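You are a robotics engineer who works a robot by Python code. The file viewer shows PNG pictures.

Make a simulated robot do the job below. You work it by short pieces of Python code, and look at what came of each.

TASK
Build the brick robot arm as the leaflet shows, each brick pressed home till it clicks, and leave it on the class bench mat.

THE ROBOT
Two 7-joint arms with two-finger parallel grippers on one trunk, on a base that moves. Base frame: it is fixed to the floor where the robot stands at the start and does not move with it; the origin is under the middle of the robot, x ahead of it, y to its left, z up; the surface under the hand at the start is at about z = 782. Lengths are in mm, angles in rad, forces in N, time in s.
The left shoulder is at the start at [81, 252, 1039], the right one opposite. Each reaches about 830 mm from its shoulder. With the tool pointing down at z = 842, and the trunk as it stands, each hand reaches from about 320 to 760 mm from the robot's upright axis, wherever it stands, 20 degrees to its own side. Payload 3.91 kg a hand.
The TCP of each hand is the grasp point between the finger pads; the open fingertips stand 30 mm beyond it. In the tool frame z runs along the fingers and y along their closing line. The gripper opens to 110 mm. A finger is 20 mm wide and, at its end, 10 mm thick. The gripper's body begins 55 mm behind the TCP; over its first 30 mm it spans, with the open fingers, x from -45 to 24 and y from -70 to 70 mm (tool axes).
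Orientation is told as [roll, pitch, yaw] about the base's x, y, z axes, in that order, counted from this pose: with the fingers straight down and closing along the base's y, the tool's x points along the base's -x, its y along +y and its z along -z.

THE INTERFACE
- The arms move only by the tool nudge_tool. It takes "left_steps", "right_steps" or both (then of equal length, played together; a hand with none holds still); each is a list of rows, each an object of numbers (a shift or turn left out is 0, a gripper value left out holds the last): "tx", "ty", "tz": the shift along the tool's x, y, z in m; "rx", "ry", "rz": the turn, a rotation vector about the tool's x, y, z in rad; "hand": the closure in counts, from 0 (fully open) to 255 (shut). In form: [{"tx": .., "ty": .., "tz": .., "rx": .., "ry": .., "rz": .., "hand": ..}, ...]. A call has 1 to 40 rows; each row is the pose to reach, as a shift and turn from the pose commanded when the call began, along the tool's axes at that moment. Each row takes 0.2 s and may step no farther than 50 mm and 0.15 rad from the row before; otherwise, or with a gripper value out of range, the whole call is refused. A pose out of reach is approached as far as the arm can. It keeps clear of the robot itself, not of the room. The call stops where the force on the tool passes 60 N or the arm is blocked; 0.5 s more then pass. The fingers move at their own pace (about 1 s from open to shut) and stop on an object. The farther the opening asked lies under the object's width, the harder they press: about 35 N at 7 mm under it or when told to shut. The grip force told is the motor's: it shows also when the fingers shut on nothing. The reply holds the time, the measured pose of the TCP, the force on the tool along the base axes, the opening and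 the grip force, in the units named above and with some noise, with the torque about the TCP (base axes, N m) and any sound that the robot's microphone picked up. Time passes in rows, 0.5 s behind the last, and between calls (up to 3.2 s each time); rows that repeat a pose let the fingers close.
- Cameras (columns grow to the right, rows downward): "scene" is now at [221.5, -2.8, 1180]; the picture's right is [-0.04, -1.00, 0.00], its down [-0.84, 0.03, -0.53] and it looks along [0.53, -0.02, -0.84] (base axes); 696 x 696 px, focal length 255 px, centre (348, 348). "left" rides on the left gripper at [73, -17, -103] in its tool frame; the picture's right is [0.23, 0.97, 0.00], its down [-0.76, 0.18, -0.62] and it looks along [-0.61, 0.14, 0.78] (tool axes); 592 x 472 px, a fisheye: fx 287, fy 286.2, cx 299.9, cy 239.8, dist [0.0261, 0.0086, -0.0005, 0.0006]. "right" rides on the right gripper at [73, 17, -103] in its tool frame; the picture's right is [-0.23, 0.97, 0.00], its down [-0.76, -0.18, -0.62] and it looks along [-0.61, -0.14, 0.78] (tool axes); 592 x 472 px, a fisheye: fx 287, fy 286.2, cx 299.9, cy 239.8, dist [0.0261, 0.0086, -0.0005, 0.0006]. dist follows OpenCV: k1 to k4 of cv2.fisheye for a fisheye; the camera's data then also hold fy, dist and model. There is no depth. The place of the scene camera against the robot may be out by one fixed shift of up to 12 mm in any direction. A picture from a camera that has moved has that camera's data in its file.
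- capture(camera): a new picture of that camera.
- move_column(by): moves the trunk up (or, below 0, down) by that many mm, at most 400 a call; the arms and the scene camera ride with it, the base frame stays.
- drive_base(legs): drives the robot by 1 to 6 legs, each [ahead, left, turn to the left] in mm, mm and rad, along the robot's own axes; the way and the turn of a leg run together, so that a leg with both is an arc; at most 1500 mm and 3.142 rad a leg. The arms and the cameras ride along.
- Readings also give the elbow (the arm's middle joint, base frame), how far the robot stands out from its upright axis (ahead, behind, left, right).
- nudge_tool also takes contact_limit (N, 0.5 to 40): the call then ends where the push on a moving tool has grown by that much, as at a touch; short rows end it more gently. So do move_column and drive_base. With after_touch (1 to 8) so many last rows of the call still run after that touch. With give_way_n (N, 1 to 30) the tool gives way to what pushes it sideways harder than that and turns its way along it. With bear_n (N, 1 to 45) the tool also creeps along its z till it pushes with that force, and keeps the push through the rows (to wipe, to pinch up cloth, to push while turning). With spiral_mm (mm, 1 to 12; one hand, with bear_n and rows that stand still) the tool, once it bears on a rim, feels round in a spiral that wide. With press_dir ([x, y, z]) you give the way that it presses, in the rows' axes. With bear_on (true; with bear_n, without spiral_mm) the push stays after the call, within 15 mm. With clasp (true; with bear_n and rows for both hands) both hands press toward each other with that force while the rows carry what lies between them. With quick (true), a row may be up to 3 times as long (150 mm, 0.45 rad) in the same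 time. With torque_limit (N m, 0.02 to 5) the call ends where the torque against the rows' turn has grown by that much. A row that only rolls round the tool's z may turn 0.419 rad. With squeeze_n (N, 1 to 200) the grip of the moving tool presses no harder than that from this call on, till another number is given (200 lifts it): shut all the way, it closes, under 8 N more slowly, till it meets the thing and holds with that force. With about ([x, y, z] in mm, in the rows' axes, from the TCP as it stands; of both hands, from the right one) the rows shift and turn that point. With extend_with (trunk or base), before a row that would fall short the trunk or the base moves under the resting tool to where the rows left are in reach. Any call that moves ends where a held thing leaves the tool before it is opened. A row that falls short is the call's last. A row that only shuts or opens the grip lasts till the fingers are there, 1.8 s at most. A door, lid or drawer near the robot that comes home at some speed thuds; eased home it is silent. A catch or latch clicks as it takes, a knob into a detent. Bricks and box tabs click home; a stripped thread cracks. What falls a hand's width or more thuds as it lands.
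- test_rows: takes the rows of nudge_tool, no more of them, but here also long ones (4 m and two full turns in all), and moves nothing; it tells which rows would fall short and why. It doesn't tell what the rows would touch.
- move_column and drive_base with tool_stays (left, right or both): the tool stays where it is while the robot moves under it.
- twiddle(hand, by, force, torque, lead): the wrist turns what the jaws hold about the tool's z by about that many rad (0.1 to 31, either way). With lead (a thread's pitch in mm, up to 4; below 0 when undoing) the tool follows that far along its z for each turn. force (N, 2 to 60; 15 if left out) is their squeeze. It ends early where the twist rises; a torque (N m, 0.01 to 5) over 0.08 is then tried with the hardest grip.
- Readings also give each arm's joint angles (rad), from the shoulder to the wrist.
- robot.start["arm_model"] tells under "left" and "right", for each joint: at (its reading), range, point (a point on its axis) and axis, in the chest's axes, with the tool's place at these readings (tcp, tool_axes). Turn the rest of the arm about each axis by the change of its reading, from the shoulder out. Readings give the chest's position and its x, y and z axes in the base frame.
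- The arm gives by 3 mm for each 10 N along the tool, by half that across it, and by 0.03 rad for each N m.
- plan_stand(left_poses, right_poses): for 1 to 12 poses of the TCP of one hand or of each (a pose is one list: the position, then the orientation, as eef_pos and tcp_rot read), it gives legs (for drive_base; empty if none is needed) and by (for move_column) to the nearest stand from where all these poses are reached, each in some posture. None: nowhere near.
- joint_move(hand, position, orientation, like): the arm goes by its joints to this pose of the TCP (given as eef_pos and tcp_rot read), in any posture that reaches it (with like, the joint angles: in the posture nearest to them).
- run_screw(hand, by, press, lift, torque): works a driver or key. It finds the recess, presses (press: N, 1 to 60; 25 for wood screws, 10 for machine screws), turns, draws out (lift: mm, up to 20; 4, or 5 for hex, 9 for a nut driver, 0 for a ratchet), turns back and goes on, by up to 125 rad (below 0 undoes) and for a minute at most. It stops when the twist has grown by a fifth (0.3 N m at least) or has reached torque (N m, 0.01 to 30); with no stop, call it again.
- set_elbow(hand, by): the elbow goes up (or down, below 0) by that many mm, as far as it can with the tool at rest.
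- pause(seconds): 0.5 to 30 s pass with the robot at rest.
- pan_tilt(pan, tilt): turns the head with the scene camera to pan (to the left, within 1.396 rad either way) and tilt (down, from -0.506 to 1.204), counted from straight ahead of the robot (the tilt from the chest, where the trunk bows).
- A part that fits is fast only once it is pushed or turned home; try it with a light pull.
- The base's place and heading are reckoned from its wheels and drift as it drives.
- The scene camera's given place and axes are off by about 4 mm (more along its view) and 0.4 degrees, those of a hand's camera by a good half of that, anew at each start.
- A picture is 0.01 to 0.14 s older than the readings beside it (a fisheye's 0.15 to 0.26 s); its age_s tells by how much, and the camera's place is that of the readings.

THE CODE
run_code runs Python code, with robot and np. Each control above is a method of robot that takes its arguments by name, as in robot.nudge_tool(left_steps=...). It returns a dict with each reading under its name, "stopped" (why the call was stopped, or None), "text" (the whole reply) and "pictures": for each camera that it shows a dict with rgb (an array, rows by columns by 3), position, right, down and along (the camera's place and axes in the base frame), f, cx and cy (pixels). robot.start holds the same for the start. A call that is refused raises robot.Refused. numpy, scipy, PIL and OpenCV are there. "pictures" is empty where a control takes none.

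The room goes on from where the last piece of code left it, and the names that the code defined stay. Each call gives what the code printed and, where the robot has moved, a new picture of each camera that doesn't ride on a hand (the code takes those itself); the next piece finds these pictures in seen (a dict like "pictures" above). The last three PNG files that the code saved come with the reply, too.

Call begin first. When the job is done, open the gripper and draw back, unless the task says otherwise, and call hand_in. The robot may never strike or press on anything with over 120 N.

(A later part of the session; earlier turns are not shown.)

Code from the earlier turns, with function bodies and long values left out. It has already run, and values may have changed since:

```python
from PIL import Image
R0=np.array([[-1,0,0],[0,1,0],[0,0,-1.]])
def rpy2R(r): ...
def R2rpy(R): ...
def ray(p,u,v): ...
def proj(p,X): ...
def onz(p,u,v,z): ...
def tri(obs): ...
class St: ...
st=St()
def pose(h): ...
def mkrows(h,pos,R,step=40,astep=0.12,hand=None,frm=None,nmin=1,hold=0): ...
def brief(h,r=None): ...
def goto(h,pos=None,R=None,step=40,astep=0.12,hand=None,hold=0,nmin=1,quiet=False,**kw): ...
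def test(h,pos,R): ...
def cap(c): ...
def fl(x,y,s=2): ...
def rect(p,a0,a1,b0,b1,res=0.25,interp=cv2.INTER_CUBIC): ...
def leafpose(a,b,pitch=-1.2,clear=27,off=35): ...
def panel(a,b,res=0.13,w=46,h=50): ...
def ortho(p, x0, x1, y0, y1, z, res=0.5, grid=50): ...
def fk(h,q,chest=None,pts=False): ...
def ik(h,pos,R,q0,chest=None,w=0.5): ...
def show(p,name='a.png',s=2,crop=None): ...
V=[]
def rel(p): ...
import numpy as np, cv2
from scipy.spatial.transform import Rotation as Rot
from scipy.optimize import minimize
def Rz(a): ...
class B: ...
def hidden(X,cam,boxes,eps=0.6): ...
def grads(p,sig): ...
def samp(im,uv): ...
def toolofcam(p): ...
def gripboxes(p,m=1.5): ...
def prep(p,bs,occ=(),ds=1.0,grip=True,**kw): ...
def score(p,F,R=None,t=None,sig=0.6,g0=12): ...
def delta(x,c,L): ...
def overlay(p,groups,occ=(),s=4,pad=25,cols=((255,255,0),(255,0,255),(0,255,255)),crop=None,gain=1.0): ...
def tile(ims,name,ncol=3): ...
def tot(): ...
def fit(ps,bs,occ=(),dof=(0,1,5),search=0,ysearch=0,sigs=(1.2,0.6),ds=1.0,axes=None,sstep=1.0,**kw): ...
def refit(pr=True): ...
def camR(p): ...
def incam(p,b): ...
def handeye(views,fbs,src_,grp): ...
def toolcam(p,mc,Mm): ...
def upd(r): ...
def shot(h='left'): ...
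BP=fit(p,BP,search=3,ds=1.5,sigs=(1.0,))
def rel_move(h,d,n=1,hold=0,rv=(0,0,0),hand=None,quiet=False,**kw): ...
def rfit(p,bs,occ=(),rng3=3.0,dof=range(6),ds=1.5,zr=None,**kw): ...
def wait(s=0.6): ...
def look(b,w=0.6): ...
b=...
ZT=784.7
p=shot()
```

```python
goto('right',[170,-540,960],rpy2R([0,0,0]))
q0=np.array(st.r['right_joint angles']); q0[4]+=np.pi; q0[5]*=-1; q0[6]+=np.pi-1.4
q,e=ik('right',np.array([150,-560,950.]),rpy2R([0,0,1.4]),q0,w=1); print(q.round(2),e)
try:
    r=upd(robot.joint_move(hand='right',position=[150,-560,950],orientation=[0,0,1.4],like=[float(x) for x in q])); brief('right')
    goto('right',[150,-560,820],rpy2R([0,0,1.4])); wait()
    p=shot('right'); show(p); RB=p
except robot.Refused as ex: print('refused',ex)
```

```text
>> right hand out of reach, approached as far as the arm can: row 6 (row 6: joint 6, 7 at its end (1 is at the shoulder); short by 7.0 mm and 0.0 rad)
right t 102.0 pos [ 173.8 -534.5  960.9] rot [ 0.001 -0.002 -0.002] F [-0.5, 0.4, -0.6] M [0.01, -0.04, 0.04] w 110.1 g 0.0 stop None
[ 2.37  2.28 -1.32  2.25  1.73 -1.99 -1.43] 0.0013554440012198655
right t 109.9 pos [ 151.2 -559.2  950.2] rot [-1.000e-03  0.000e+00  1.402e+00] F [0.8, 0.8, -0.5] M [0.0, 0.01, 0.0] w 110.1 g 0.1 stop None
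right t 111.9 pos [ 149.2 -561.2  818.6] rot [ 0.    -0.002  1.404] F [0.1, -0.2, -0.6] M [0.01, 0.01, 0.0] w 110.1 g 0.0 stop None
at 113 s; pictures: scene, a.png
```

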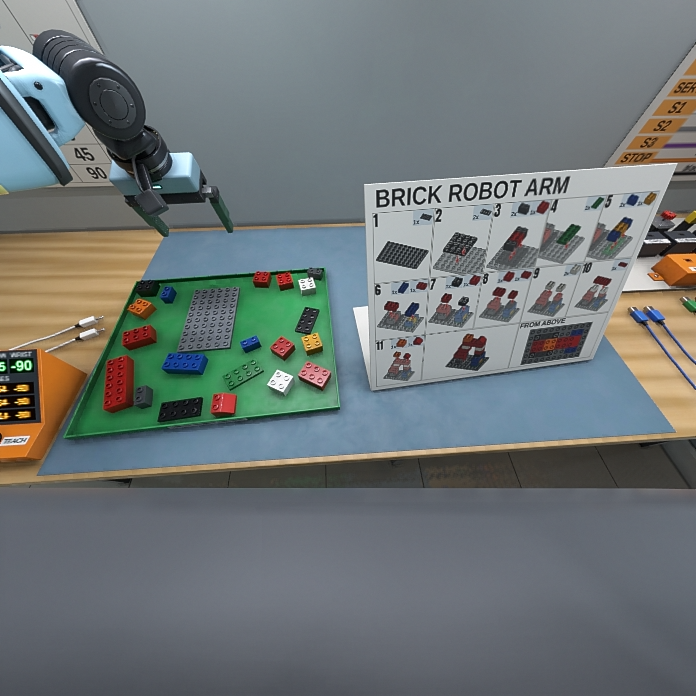

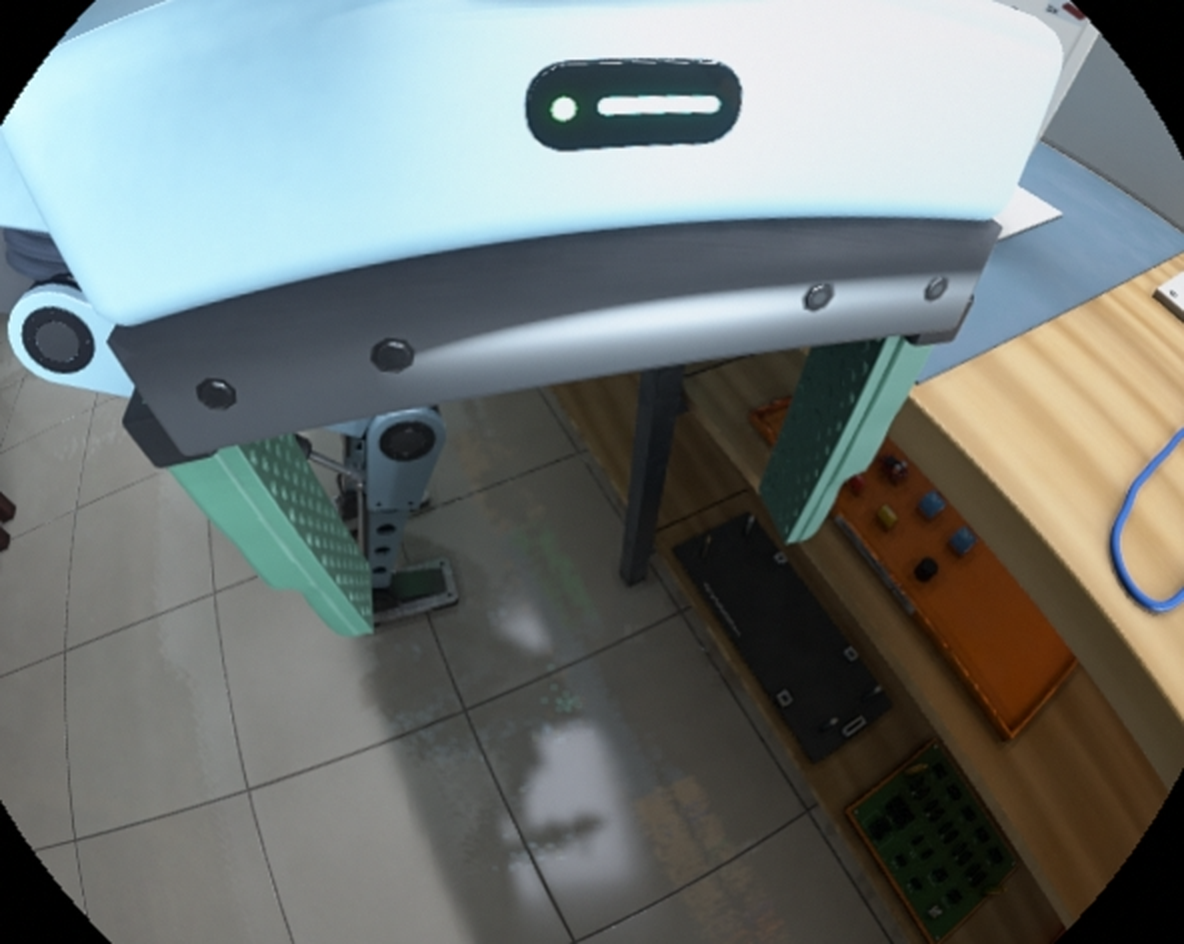

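```python
goto('right',[150,-560,930],rpy2R([0,0,1.4]))
goto('right',[200,-500,930],rpy2R([0,0,0.6]))
goto('left',[520,280,930],rpy2R([0,0,0.1]))
r=upd(robot.drive_base(legs=[[80,0,0]]))
print(r['text'])
wait(1); p=shot(); b=rfit(p,BP,rng3=7); print(b.t,b.yaw,st.q)
for P,y in (([725,290,815],1.57),([755,290,815],0),([755,290,1000],0),([335,265,815],0.1),([350,190,815],0)):
    print(P,robot.test_rows(left_steps=mkrows('left',P,rpy2R([0,0,y])))['text'])
show(p)
```

```text
right t 113.6 pos [ 149.6 -560.2  930.7] rot [-0.002  0.003  1.394] F [-0.5, 0.3, -0.7] M [0.0, 0.02, 0.02] w 110.1 g 0.0 stop None
right t 115.5 pos [ 201.4 -499.6  930. ] rot [0.002 0.002 0.598] F [-0.1, -0.6, -1.1] M [0.0, 0.01, 0.0] w 110.1 g 0.1 stop None
left t 116.7 pos [519.9 280.1 932. ] rot [-0.004 -0.008  0.1  ] F [0.2, -0.6, 1.0] M [0.02, 0.0, 0.01] w 110.0 g 0.1 stop None
clock: 118.2
left_eef_pos: [597.8, 278.5, 931.2]
left_tcp_rot: [-0.001, -0.001, 0.098]
left_contact_force: [-0.9, -0.7, -0.5]
left_moment: [-0.01, -0.01, -0.03]
left_width: 110.0
left_gripper_force: 0.1
left_joint angles: [2.464, 0.897, -1.798, 1.756, 1.772, -1.559, 0.944]
left_elbow: [372.2, 488.3, 1115.8]
right_eef_pos: [277.3, -499.7, 929.4]
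right_tcp_rot: [0.002, 0.004, 0.6]
right_contact_force: [0.2, -0.7, -0.3]
right_moment: [-0.03, -0.01, 0.01]
right_width: 110.1
right_gripper_force: 0.0
right_joint angles: [2.023, 2.178, -1.237, 2.398, 1.791, -1.679, -0.368]
right_elbow: [-22.5, -540.0, 1082.2]
trunk travel left (down, up): [-314.0, 200.0]
robot x, y, heading: [70.7, -3.0, -0.01]
stands out: [579.0, 314.0, 567.0, 609.0]
chest position: [130.3, -2.2, 1061.4]
chest axes: [[0.8401, -0.0088, -0.5424], [0.0105, 0.9999, 0.0], [0.5423, -0.0057, 0.8401]]
head pan, tilt: [0.0, 0.998]
[537.3795736  264.13228996 787.38738301] 0.09643301594958828 0.4381725897626219
[725, 290, 815] every row is in reach
[755, 290, 815] every row is in reach
[755, 290, 1000] every row is in reach
[335, 265, 815] left hand would fall short: row 7, 8 (row 7: joint 4 at its end (1 is at the shoulder); short by 39.0 mm and 0.0 rad; the last pose is in reach with the trunk moved by 150.0 mm; with extend_with the robot looks for a place from which the rows are in reach)
[350, 190, 815] left hand would fall short: row 7, 8 (row 7: joint 4 at its end (1 is at the shoulder); short by 22.0 mm and 0.0 rad; the last pose is in reach with the trunk moved by 100.0 mm; with extend_with the robot looks for a place from which the rows are in reach)
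at 119 s; pictures: scene, a.png
```

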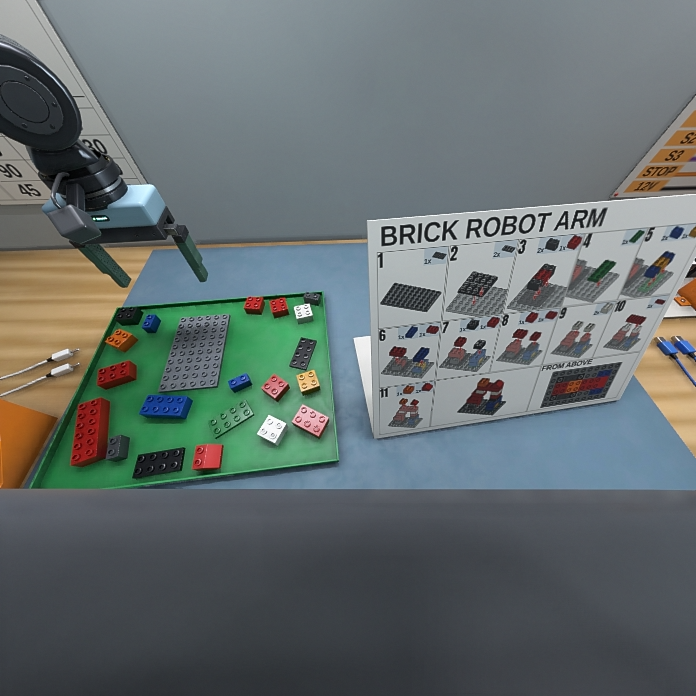

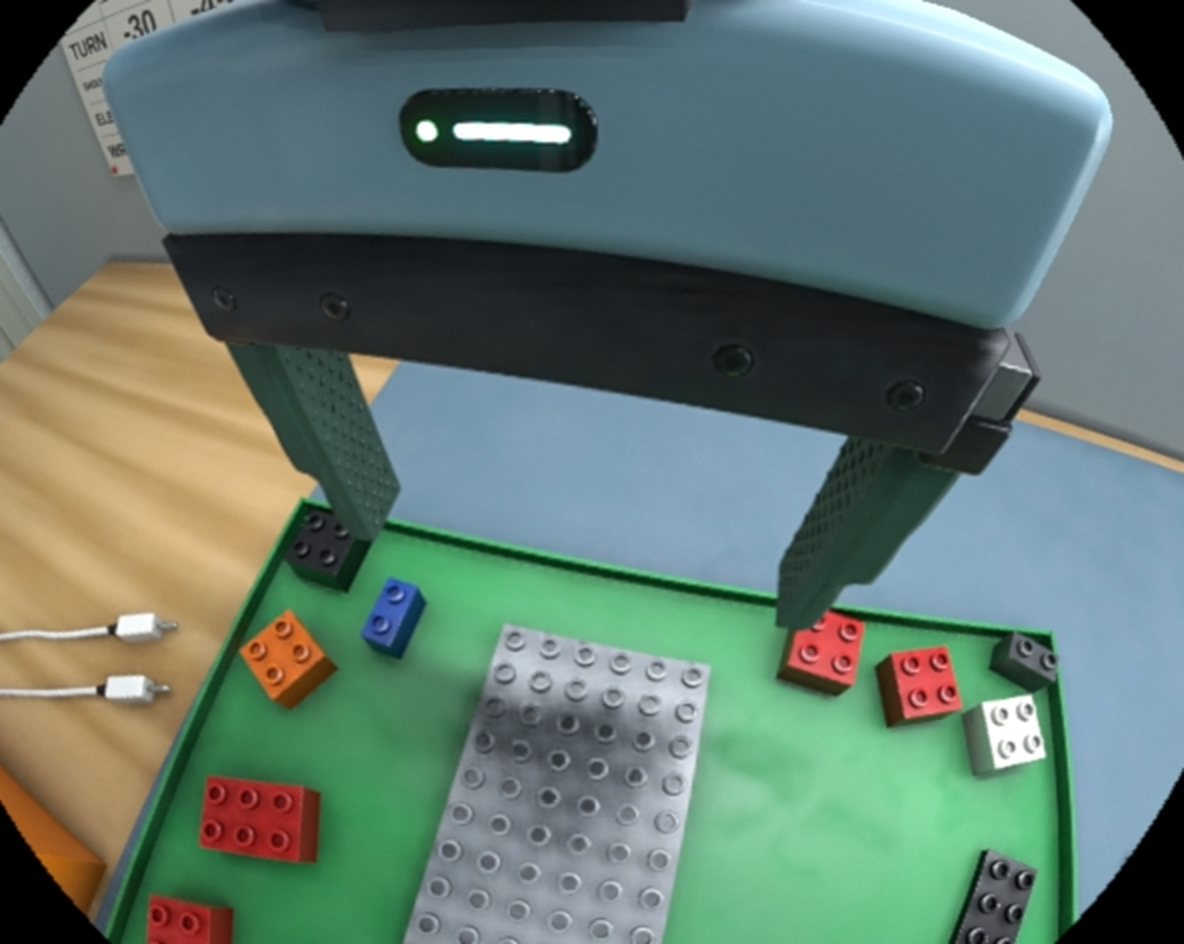

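```python
SV=[p]
for P in ([600,380,900],[470,350,900],[480,150,900],[620,150,900]):
    r=goto('left',P,rpy2R([0,0.1,0.1])); wait(); SV.append(shot())
def mosaic(ps,x0,x1,y0,y1,z,res=0.4):
    xs=np.arange(x1,x0,-res); ys=np.arange(y1,y0,-res); Y,X=np.meshgrid(ys,xs); P=np.stack([X,Y,np.full_like(X,z)],-1)
    best=np.full(X.shape,1e9); out=np.zeros(X.shape+(3,),np.uint8)
    for p in ps:
        im=ortho(p,x0,x1,y0,y1,z,res,grid=0); uv=proj(p,P)
        d=np.linalg.norm(P[...,:2]-p['position'][:2],axis=-1)
        bad=(uv[...,0]<2)|(uv[...,0]>589)|(uv[...,1]<2)|(uv[...,1]>469)|(np.hypot(uv[...,0]-300,uv[...,1]-240)>320)
        hs=hidden(P[::4,::4].reshape(-1,3),p['position'],gripboxes(p,3)).reshape(P[::4,::4].shape[:2])
        bad|=cv2.resize(hs.astype(np.uint8),(X.shape[1],X.shape[0]),interpolation=cv2.INTER_NEAREST)>0
        d[bad]=1e9; m=d<best; out[m]=im[m]; best[m]=d[m]
    for x in range(int(np.ceil(x0/50))*50,int(x1)+1,50):
        v=int(round((x1-x)/res)); cv2.putText(out,str(x),(2,v+4),0,0.45,(255,255,0),1)
        for y in range(int(np.ceil(y0/50))*50,int(y1)+1,50):
            u=int(round((y1-y)/res)); cv2.drawMarker(out,(u,v),(255,255,0),cv2.MARKER_CROSS,7,1); cv2.putText(out,str(y),(u-14,12),0,0.45,(255,255,0),1)
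    return out
Image.fromarray(mosaic(SV,280,700,-20,480,ZT+19.2)).save('a.png')
```

```text
left t 120.3 pos [600.1 379.  896.8] rot [-0.004  0.098  0.095] F [-0.9, 0.5, -0.1] M [-0.02, 0.0, -0.01] w 110.0 g 0.0 stop None
left t 122.1 pos [466.9 349.9 904.9] rot [0.004 0.097 0.098] F [-0.9, -0.6, -0.1] M [0.02, -0.01, -0.03] w 110.0 g 0.0 stop None
left t 124.3 pos [483.3 151.8 898.2] rot [0.002 0.103 0.106] F [-0.5, -0.4, 0.1] M [0.01, -0.03, 0.01] w 110.0 g 0.1 stop None
left t 126.2 pos [618.9 148.9 902.1] rot [-0.003  0.102  0.096] F [0.1, -0.3, -0.1] M [0.04, 0.0, 0.0] w 110.0 g 0.0 stop None
at 127 s; pictures: scene, a.png
```

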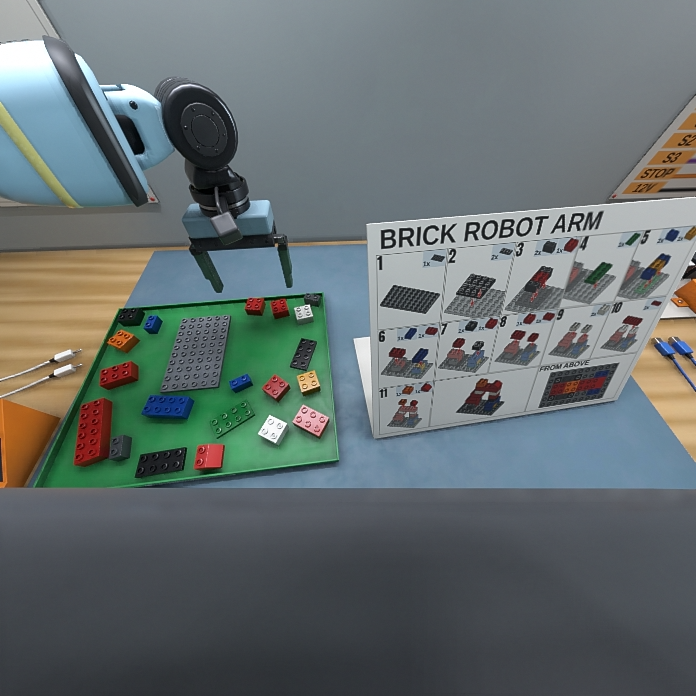

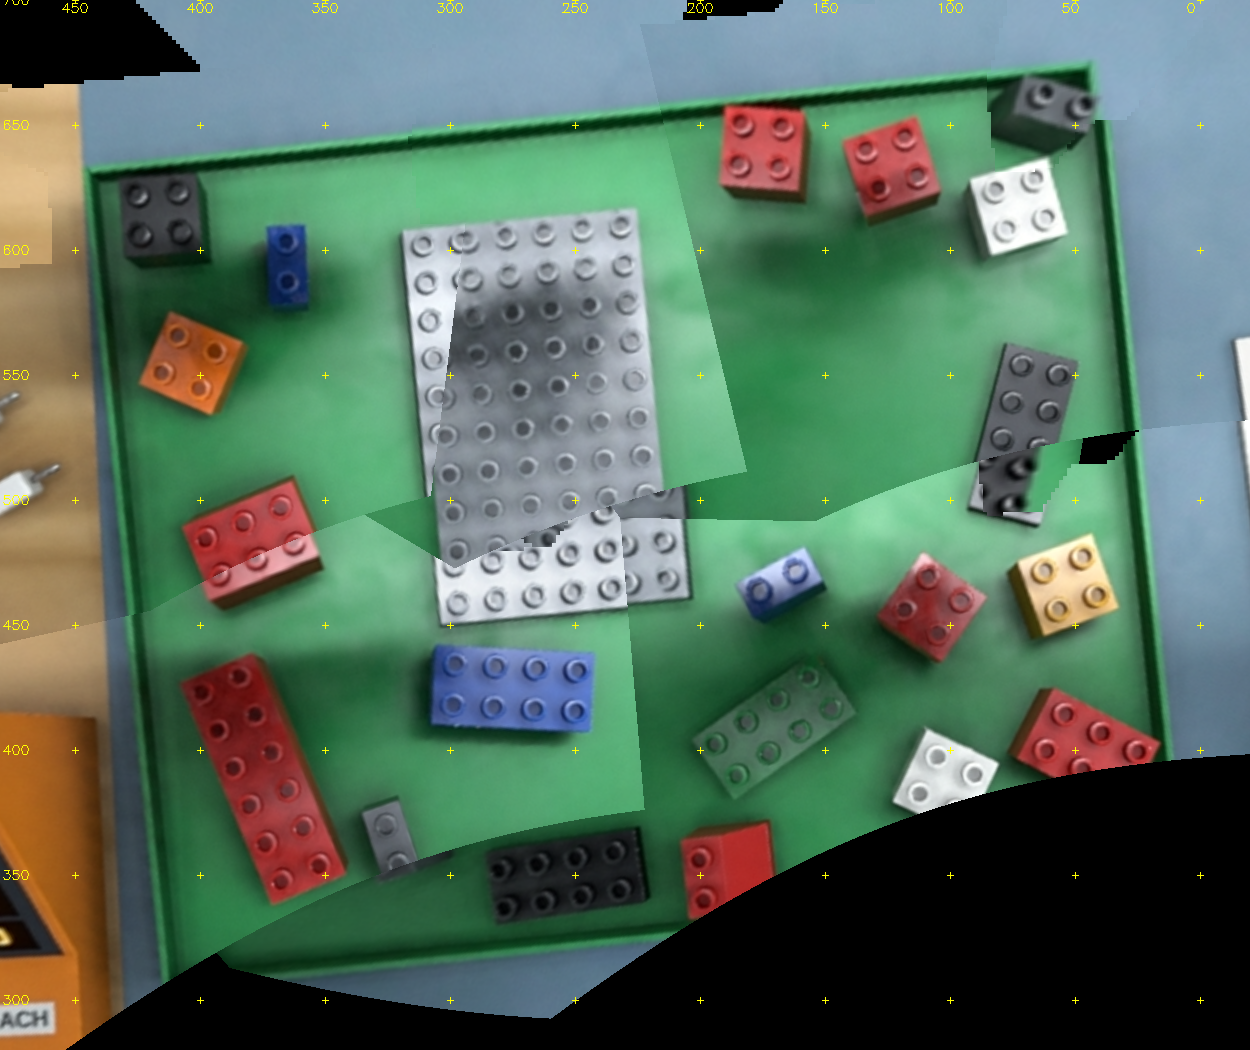

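```python
init=dict(black22=(2,2,'b',613.6,415.6,0.07),blueA=(2,1,'b',594,365,0.02),orange=(2,2,'b',554.8,403.6,-0.373),red23A=(3,2,'b',482,379.6,-1.166),
 red26=(6,2,'b',388.4,375.2,0.394),greyA=(2,1,'b',364.8,324.4,0.26),blue24=(4,2,'b',425.2,275.2,-1.62),blackPA=(4,2,'p',346,248,-1.44),slope=(2,2,'s',353,189,-1.47),
 green=(4,2,'p',408,172,-0.958),blueB=(2,1,'b',466.8,168.4,-1.067),red22A=(2,2,'b',457.6,107,-0.59),yellow=(2,2,'b',466,53,0.334),red23B=(3,2,'b',403,46,-2.04),
 whiteA=(2,2,'b',386.8,102,-0.48),blackPB=(4,2,'p',525,67,-0.216),whiteB=(2,2,'b',617,73,0.25),red22B=(2,2,'b',632.8,123,0.326),red22C=(2,2,'b',641,174,-0.04),greyB=(2,1,'b',659,57,-1.84))
TR={k:B(v[0],v[1],v[2],[v[3],v[4],ZT],Rz(v[5]),k) for k,v in init.items()}
def bestview(b,ps):
    sc=[]
    for p in ps:
        n=len(prep(p,[b],ds=2)[0])/len(b.feats(p['position'],2)[0]); sc.append(np.linalg.norm(b.t-p['position'])+400*(1-n))
    return ps[int(np.argmin(sc))]
ims=[]
for k,b in TR.items():
    p=bestview(b,SV); oc=[o for o in TR.values() if o is not b]
    b=fit(p,b,oc,search=5,ysearch=0.06,sigs=(1.0,0.6)); b=fit(p,b,oc,dof=(0,1,2,5),sigs=(0.6,)); TR[k]=b
    print(k,b.t.round(1),round(b.yaw,3),round(st.q,2),st.n); ims.append(overlay(p,b,oc,s=3,pad=10,gain=1.3))
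tile(ims,'a.png',5)
```

```text
black22 [614.7 416.4 783.2] 0.08 0.44 411
blueA [595.6 365.5 780.6] 0.039 0.42 229
orange [555.2 404.2 783.8] -0.402 0.53 361
red23A [483.2 380.2 786.5] -1.178 0.51 493
red26 [388.9 374.8 786.1] 0.395 0.46 889
greyA [362.2 323.2 784.2] 0.305 0.42 211
blue24 [424.7 274.6 784.4] -1.616 0.46 593
blackPA [348.3 244.5 787.2] -1.419 0.35 616
slope [350.5 190.  785.1] -1.468 0.48 272
green [408.9 173.  785.4] -0.953 0.36 567
blueB [467.9 169.  782.4] -1.081 0.48 245
red22A [457.8 107.2 783.6] -0.617 0.41 361
yellow [466.2  53.1 785.1] 0.353 0.58 361
red23B [400.1  44.6 784.5] -2.042 0.56 359
whiteA [387.3 101.6 785.1] -0.455 0.6 331
blackPB [528.3  64.1 784.1] -0.257 0.61 636
whiteB [617.6  72.7 785.2] 0.283 0.52 404
red22B [634.  123.6 784.2] 0.313 0.49 411
red22C [640.9 175.4 784.7] -0.072 0.54 411
greyB [660.9  53.9 780.2] -1.863 0.54 273
at 127 s; pictures: a.png
```

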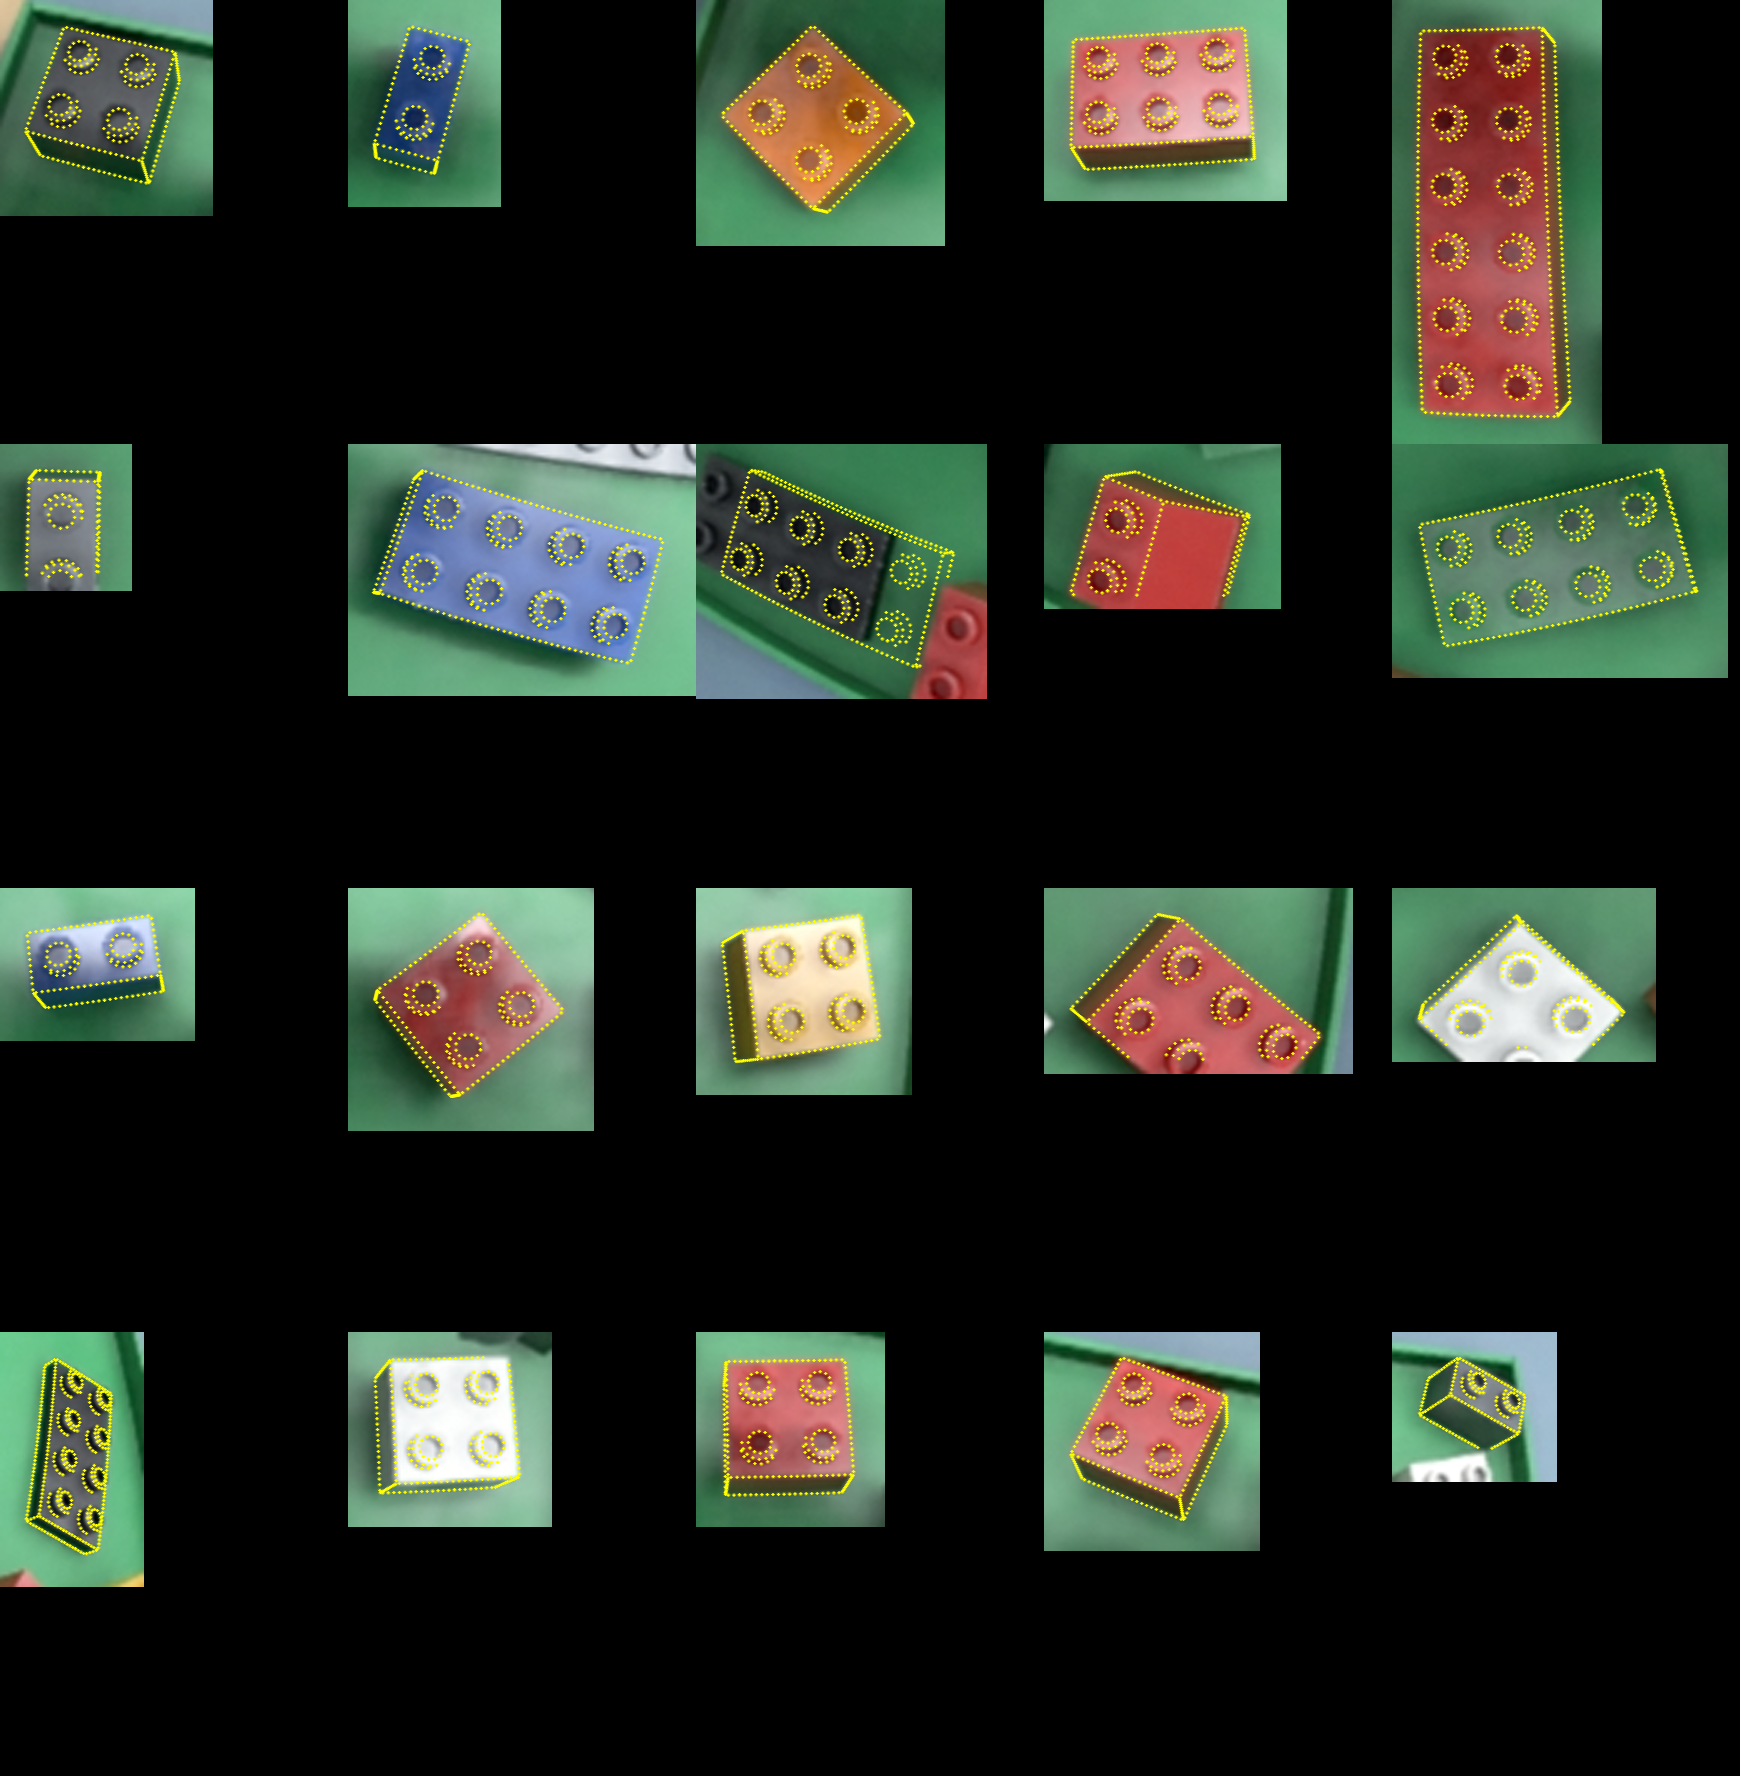

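```python
b=TR['blackPA']; b.t=b.t-b.R[:,0]*16; b.t[2]=ZT; TR['blackPA']=fit(SV[3],b,search=4)
for k,b in TR.items():
    p=bestview(b,SV); b.t[2]=ZT; TR[k]=fit(p,b,[o for o in TR.values() if o is not b],search=2,sigs=(1.0,0.6))
def trayF(x,p):
    cx,cy,yaw,a,b_,h,th=x; R=Rz(yaw); X=[];T=[]
    for (aa,bb,z) in ((a,b_,ZT+h),(a+th,b_+th,ZT+h),(a,b_,ZT)):
        C=np.array([[aa,-bb],[aa,bb],[-aa,bb],[-aa,-bb]])
        for k in range(4):
            u=np.linspace(0.01,0.99,100)[:,None]; q=C[k]+u*(C[(k+1)%4]-C[k]); d=C[(k+1)%4]-C[k]
            X.append(np.c_[q,np.zeros(100)]@R.T+[cx,cy,z]); T.append(np.tile(R@np.r_[d/np.linalg.norm(d),0],(100,1)))
    return np.vstack(X),np.vstack(T)
x0=np.array([492,228,0.103,165,203,11,2.5]); masks=[]
for p in SV:
    X,T=trayF(x0,p); uv=proj(p,X)
    masks.append(~(hidden(X,p['position'],gripboxes(p,3)+[o.box(True) for o in TR.values()])|(uv[:,0]<8)|(uv[:,1]<8)|(uv[:,0]>584)|(uv[:,1]>464)|(np.hypot(uv[:,0]-300,uv[:,1]-240)>315)|(np.linalg.norm(X-p['position'],axis=1)>330)))
sc=np.array([1,1,0.005,1,1,1,1])
x=x0
for sig in (2.0,1.0):
    def f(y):
        s=0
        for p,m in zip(SV,masks):
            X,T=trayF(x+y*sc,p); s+=score(p,(X[m],T[m],np.ones(m.sum())),sig=sig)
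        return -s
    s=minimize(f,np.zeros(7),method='Powell',bounds=[(-5,5)]*6+[(-1,1)]); x=x+s.x*sc; print(x.round(3),s.fun)
TRAY=x
ims=[]
for p in (SV[0],SV[3]):
    im=cv2.resize(p['rgb'],None,fx=2,fy=2,interpolation=cv2.INTER_CUBIC)
    for u,v in proj(p,trayF(x,p)[0]): cv2.circle(im,(int(2*u+1),int(2*v+1)),1,(255,0,255),-1)
    ims.append(im[::-1,::-1][350:])
tile(ims,'a.png',1)
```

```text
[4.92096e+02 2.28621e+02 1.05000e-01 1.65833e+02 2.06491e+02 8.07700e+00
 2.34100e+00] -822.0935709168677
[4.90615e+02 2.27222e+02 1.07000e-01 1.67642e+02 2.08163e+02 8.19800e+00
 1.34100e+00] -855.7539877648569
at 127 s; pictures: a.png
```

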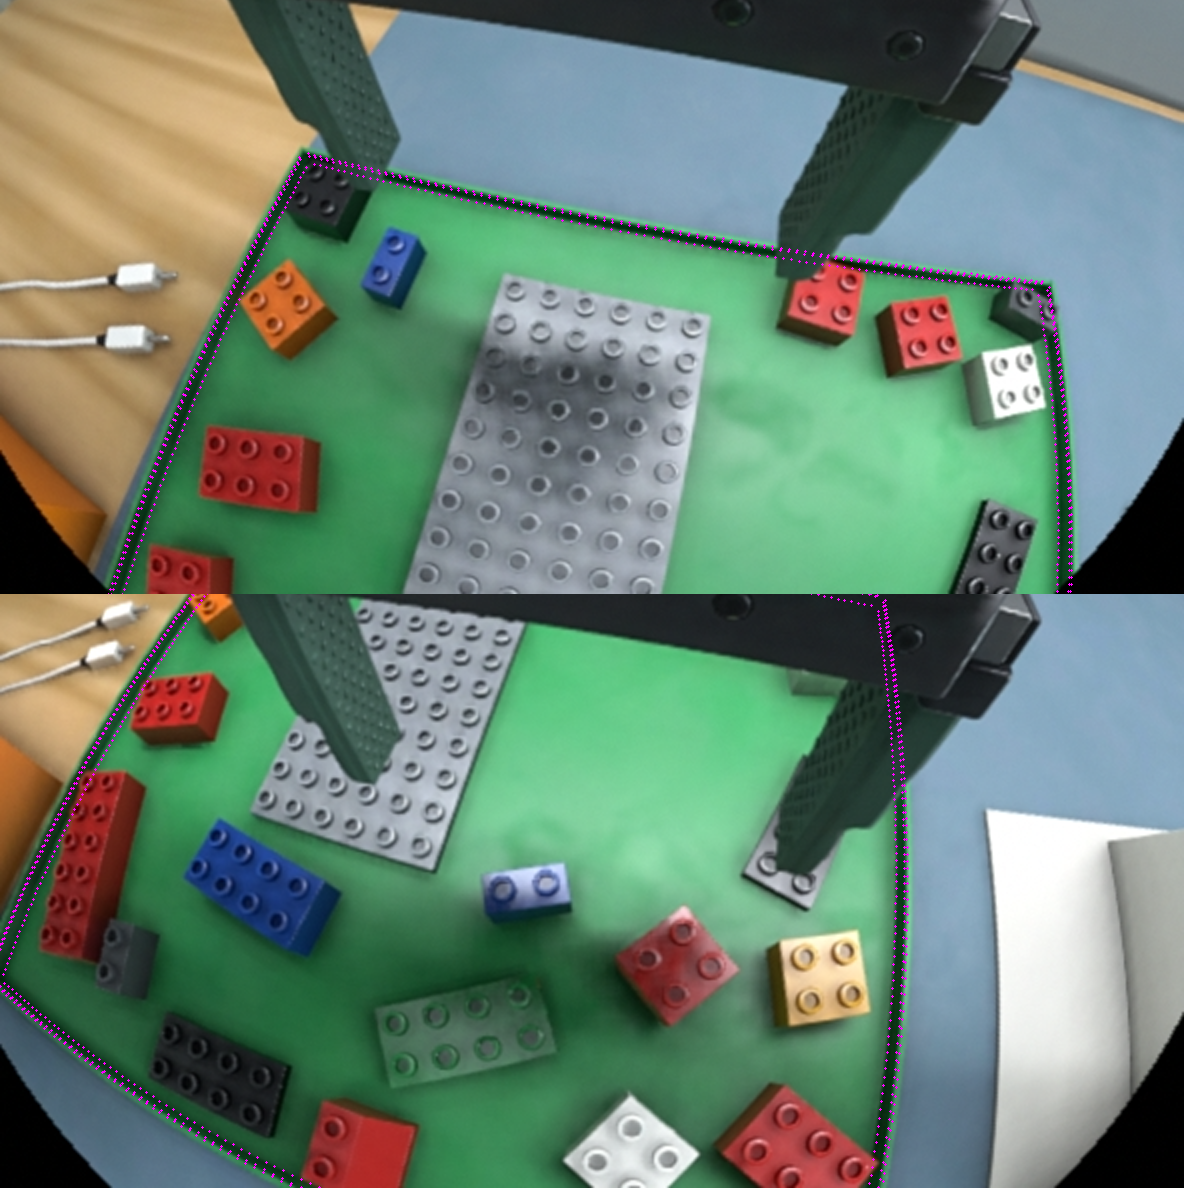

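```python
def cnt(w): return int(np.clip(round(255*(1-w/110.)),0,255))
def wrap(a): return (a+np.pi)%(2*np.pi)-np.pi
def snap(w=0.5):
    if w: wait(w)
    st.p=shot(); return st.p
def level(yaw):
    """turn vector (base axes) that takes the tool to vertical with that yaw"""
    return Rot.from_matrix(rpy2R([0,0,yaw])@pose('left')[1].T).as_rotvec()
def step(d,rv=(0,0,0),sp=15,**kw):
    n=int(max(1,np.ceil(np.linalg.norm(d)/sp),np.ceil(np.linalg.norm(rv)/0.1)))
    kw.setdefault('quiet',True)
    return rel_move('left',d,n=n,rv=rv,**kw)
goto('left',[537,264,850],rpy2R([0,0,0.097]),hand=0)
p=snap(); b=rfit(p,BP); print(b.t,b.yaw,st.q)
t,R=p['tcp']; d=b.t+[0,0,30+12]-t; print(d)
if st.q>0.5:
    step(d,level(b.yaw)); p=snap(); b=rfit(p,b); t,R=p['tcp']; print(b.R.T@(t-b.t),b.yaw-st.r['left_tcp_rot'][2],st.q,(Rot.from_matrix(b.R).as_euler('xyz')*1000).round(1),st.r['left_tcp_rot'])
show(p)
```

```text
left t 128.1 pos [536.5 262.9 852.5] rot [0.004 0.    0.093] F [-0.8, 0.6, 0.8] M [0.0, 0.0, 0.0] w 110.0 g 0.1 stop None
[537.32182287 262.28605098 785.80022344] 0.09392448229515996 0.5719652464921987
[  0.72182287  -0.61394902 -25.09977656]
[ 0.54287385  0.48776356 40.80861939] -0.00024091462849515355 0.5648295626050652 [-1.8 -3.3 94.8] [-0.002, -0.001, 0.095]
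at 130 s; pictures: scene, a.png
```

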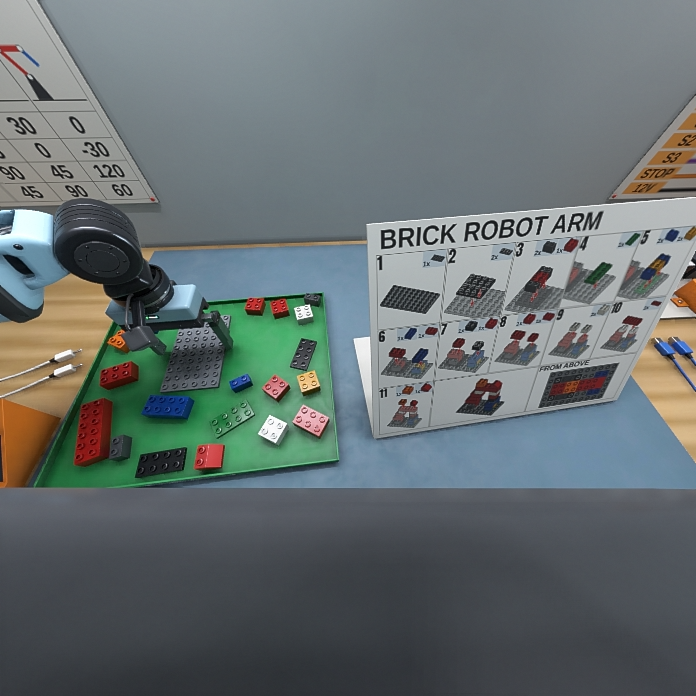

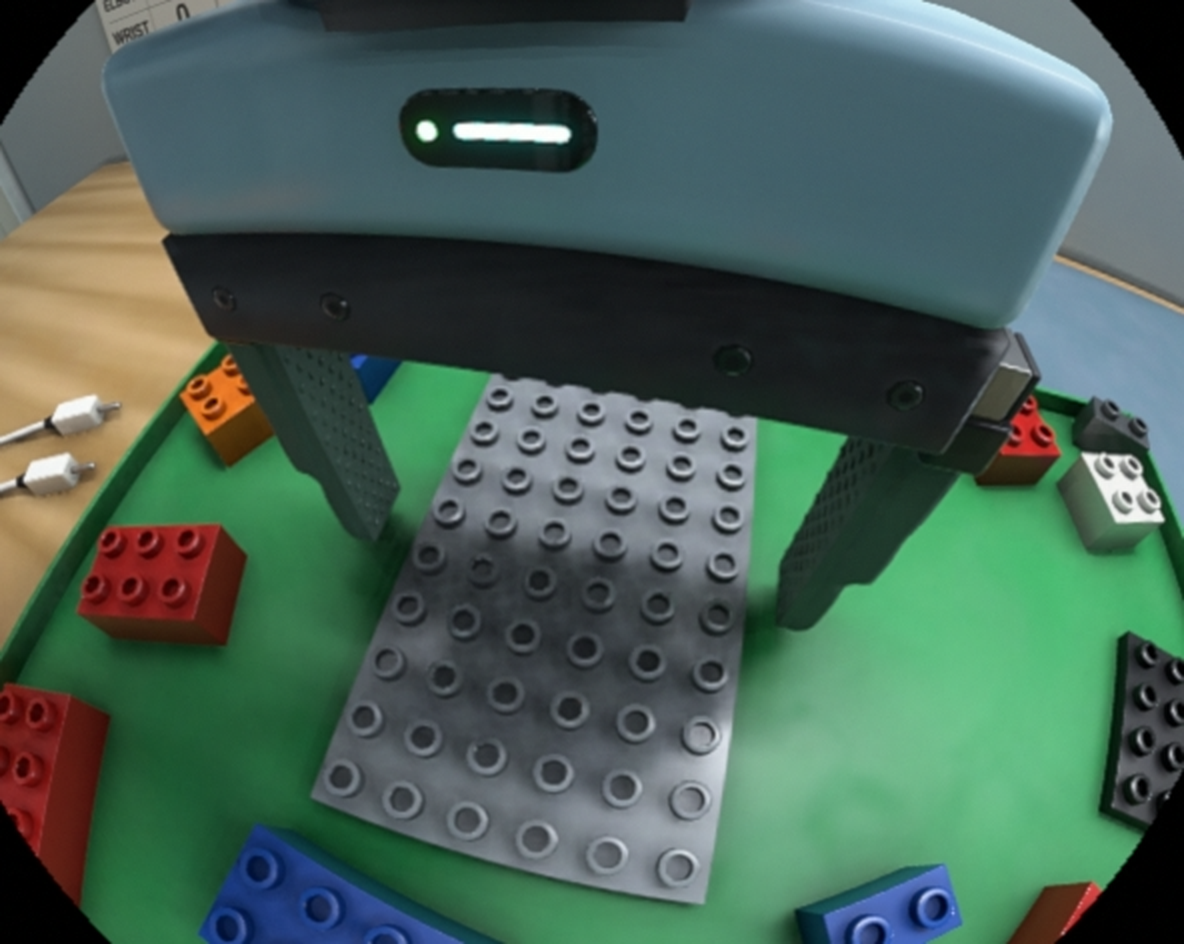

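```python
def inhand(b,p):
    t,R=p['tcp']; return B(b.nx,b.ny,b.kind,R.T@(b.t-t),R.T@b.R,b.name)
def inworld(hb,p=None):
    t,R=p['tcp'] if p is not None else pose('left'); return hb.moved(R,t)
def eul(R): return (Rot.from_matrix(R).as_euler('xyz')*1000).round(1)
def pr_hand(hb): print('   in hand: t',hb.t.round(2),'rot',eul(R0.T@hb.R),'q',round(st.q,2),'n',st.n,'w',st.r['left_width'],'g',st.r['left_gripper_force'])
def grip(c,n=3,**kw):
    r=upd(robot.nudge_tool(left_steps=[dict(hand=c)]*n,**kw)); return r
step([0,0,-10],sp=3,contact_limit=4,quiet=False)
p=snap(); b=rfit(p,b); pr_hand(inhand(b,p))
r=grip(255,squeeze_n=25); brief('left')
p=snap(); b=rfit(p,b); HB=inhand(b,p); pr_hand(HB)
step([0,0,12],sp=4,quiet=False)
p=snap(); b=rfit(p,inworld(HB,p)); HB=inhand(b,p); pr_hand(HB); print(st.r['left_mean force'])
show(p)
```

```text
left t 131.2 pos [537.5 262.6 815.2] rot [-0.002 -0.002  0.094] F [-0.3, -0.2, 2.3] M [-0.14, 0.02, -0.03] w 109.9 g 0.0 stop None
   in hand: t [ 0.1   0.22 29.72] rot [ 0.5 -1.8  0.4] q 0.57 n 1410 w 109.9 g 0.0
left t 133.0 pos [537.6 262.3 815.2] rot [-0.002 -0.001  0.094] F [-0.3, 0.3, 3.4] M [-0.02, 0.0, -0.02] w 94.7 g 21.2 stop None
   in hand: t [ 0.11  0.21 29.77] rot [ 0.6 -2.1  0.1] q 0.56 n 1378 w 94.7 g 20.5
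left t 134.4 pos [536.7 262.7 825.8] rot [-0.002 -0.001  0.094] F [0.4, -0.5, 0.2] M [0.0, 0.0, 0.02] w 94.7 g 20.9 stop None
   in hand: t [ 0.14  0.21 29.76] rot [ 0.2 -1.4  0.2] q 0.56 n 1378 w 94.7 g 20.9
[-0.19, -0.42, -0.36]
at 135 s; pictures: scene, a.png
```

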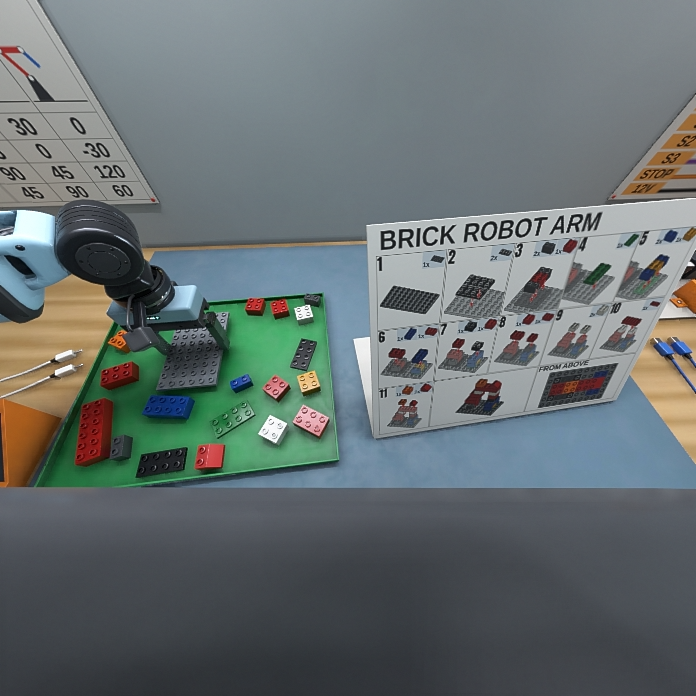

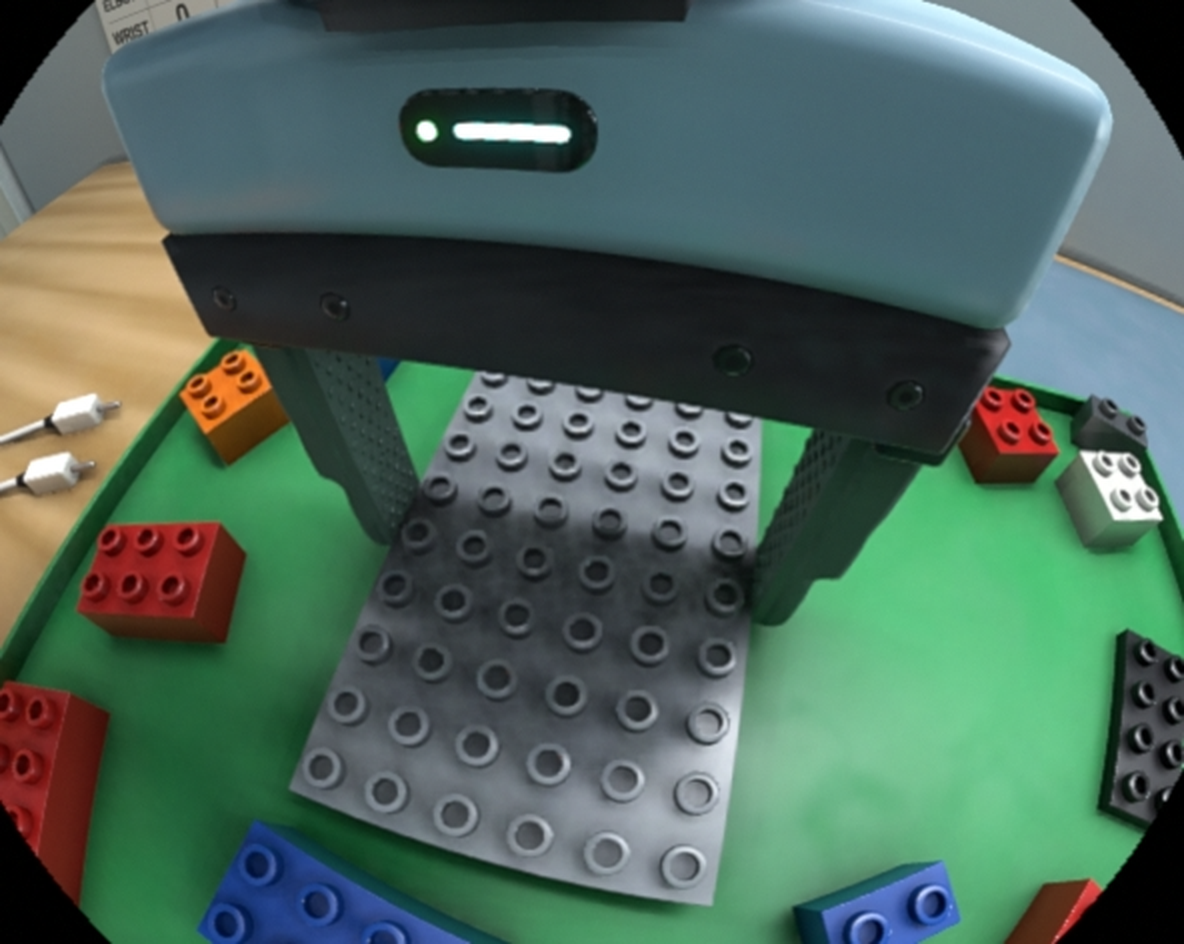

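```python
goto('left',[545,265,875],rpy2R([0,0,0.095]),step=20)
goto('left',[640,285,875],rpy2R([0,0,np.pi/2]),step=20,astep=0.08)
goto('left',[728,290,875],rpy2R([0,0,np.pi/2]),step=20)
goto('left',[728,290,830],rpy2R([0,0,np.pi/2]),step=15)
p=snap(); b=rfit(p,inworld(HB,p)); pr_hand(inhand(b,p)); print(st.r['left_joint angles'],st.r['left_elbow'])
show(p)
```

```text
left t 135.9 pos [546.1 264.4 875.5] rot [-0.002 -0.001  0.094] F [0.7, 0.5, -0.3] M [0.0, -0.02, -0.02] w 94.7 g 20.8 stop None
left t 140.1 pos [640.5 286.8 875. ] rot [ 0.005 -0.011  1.571] F [0.1, -0.1, -1.0] M [0.01, 0.0, -0.01] w 94.7 g 20.6 stop None
left t 141.6 pos [726.9 288.6 876.4] rot [-1.000e-03  1.000e-03  1.572e+00] F [-1.1, 0.0, -1.1] M [-0.01, 0.01, 0.02] w 94.7 g 20.4 stop None
left t 142.8 pos [728.  289.4 827.6] rot [1.00e-03 1.00e-03 1.57e+00] F [-0.3, 0.1, -1.3] M [0.01, 0.0, -0.01] w 94.7 g 20.7 stop None
   in hand: t [ 0.11  0.25 29.85] rot [ 1.7 -1.7  0.4] q 0.57 n 1378 w 94.7 g 20.7
[2.213, 0.572, -1.855, 1.066, 1.745, -1.388, 2.051] [442.9, 402.2, 1068.3]
at 143 s; pictures: scene, a.png
```

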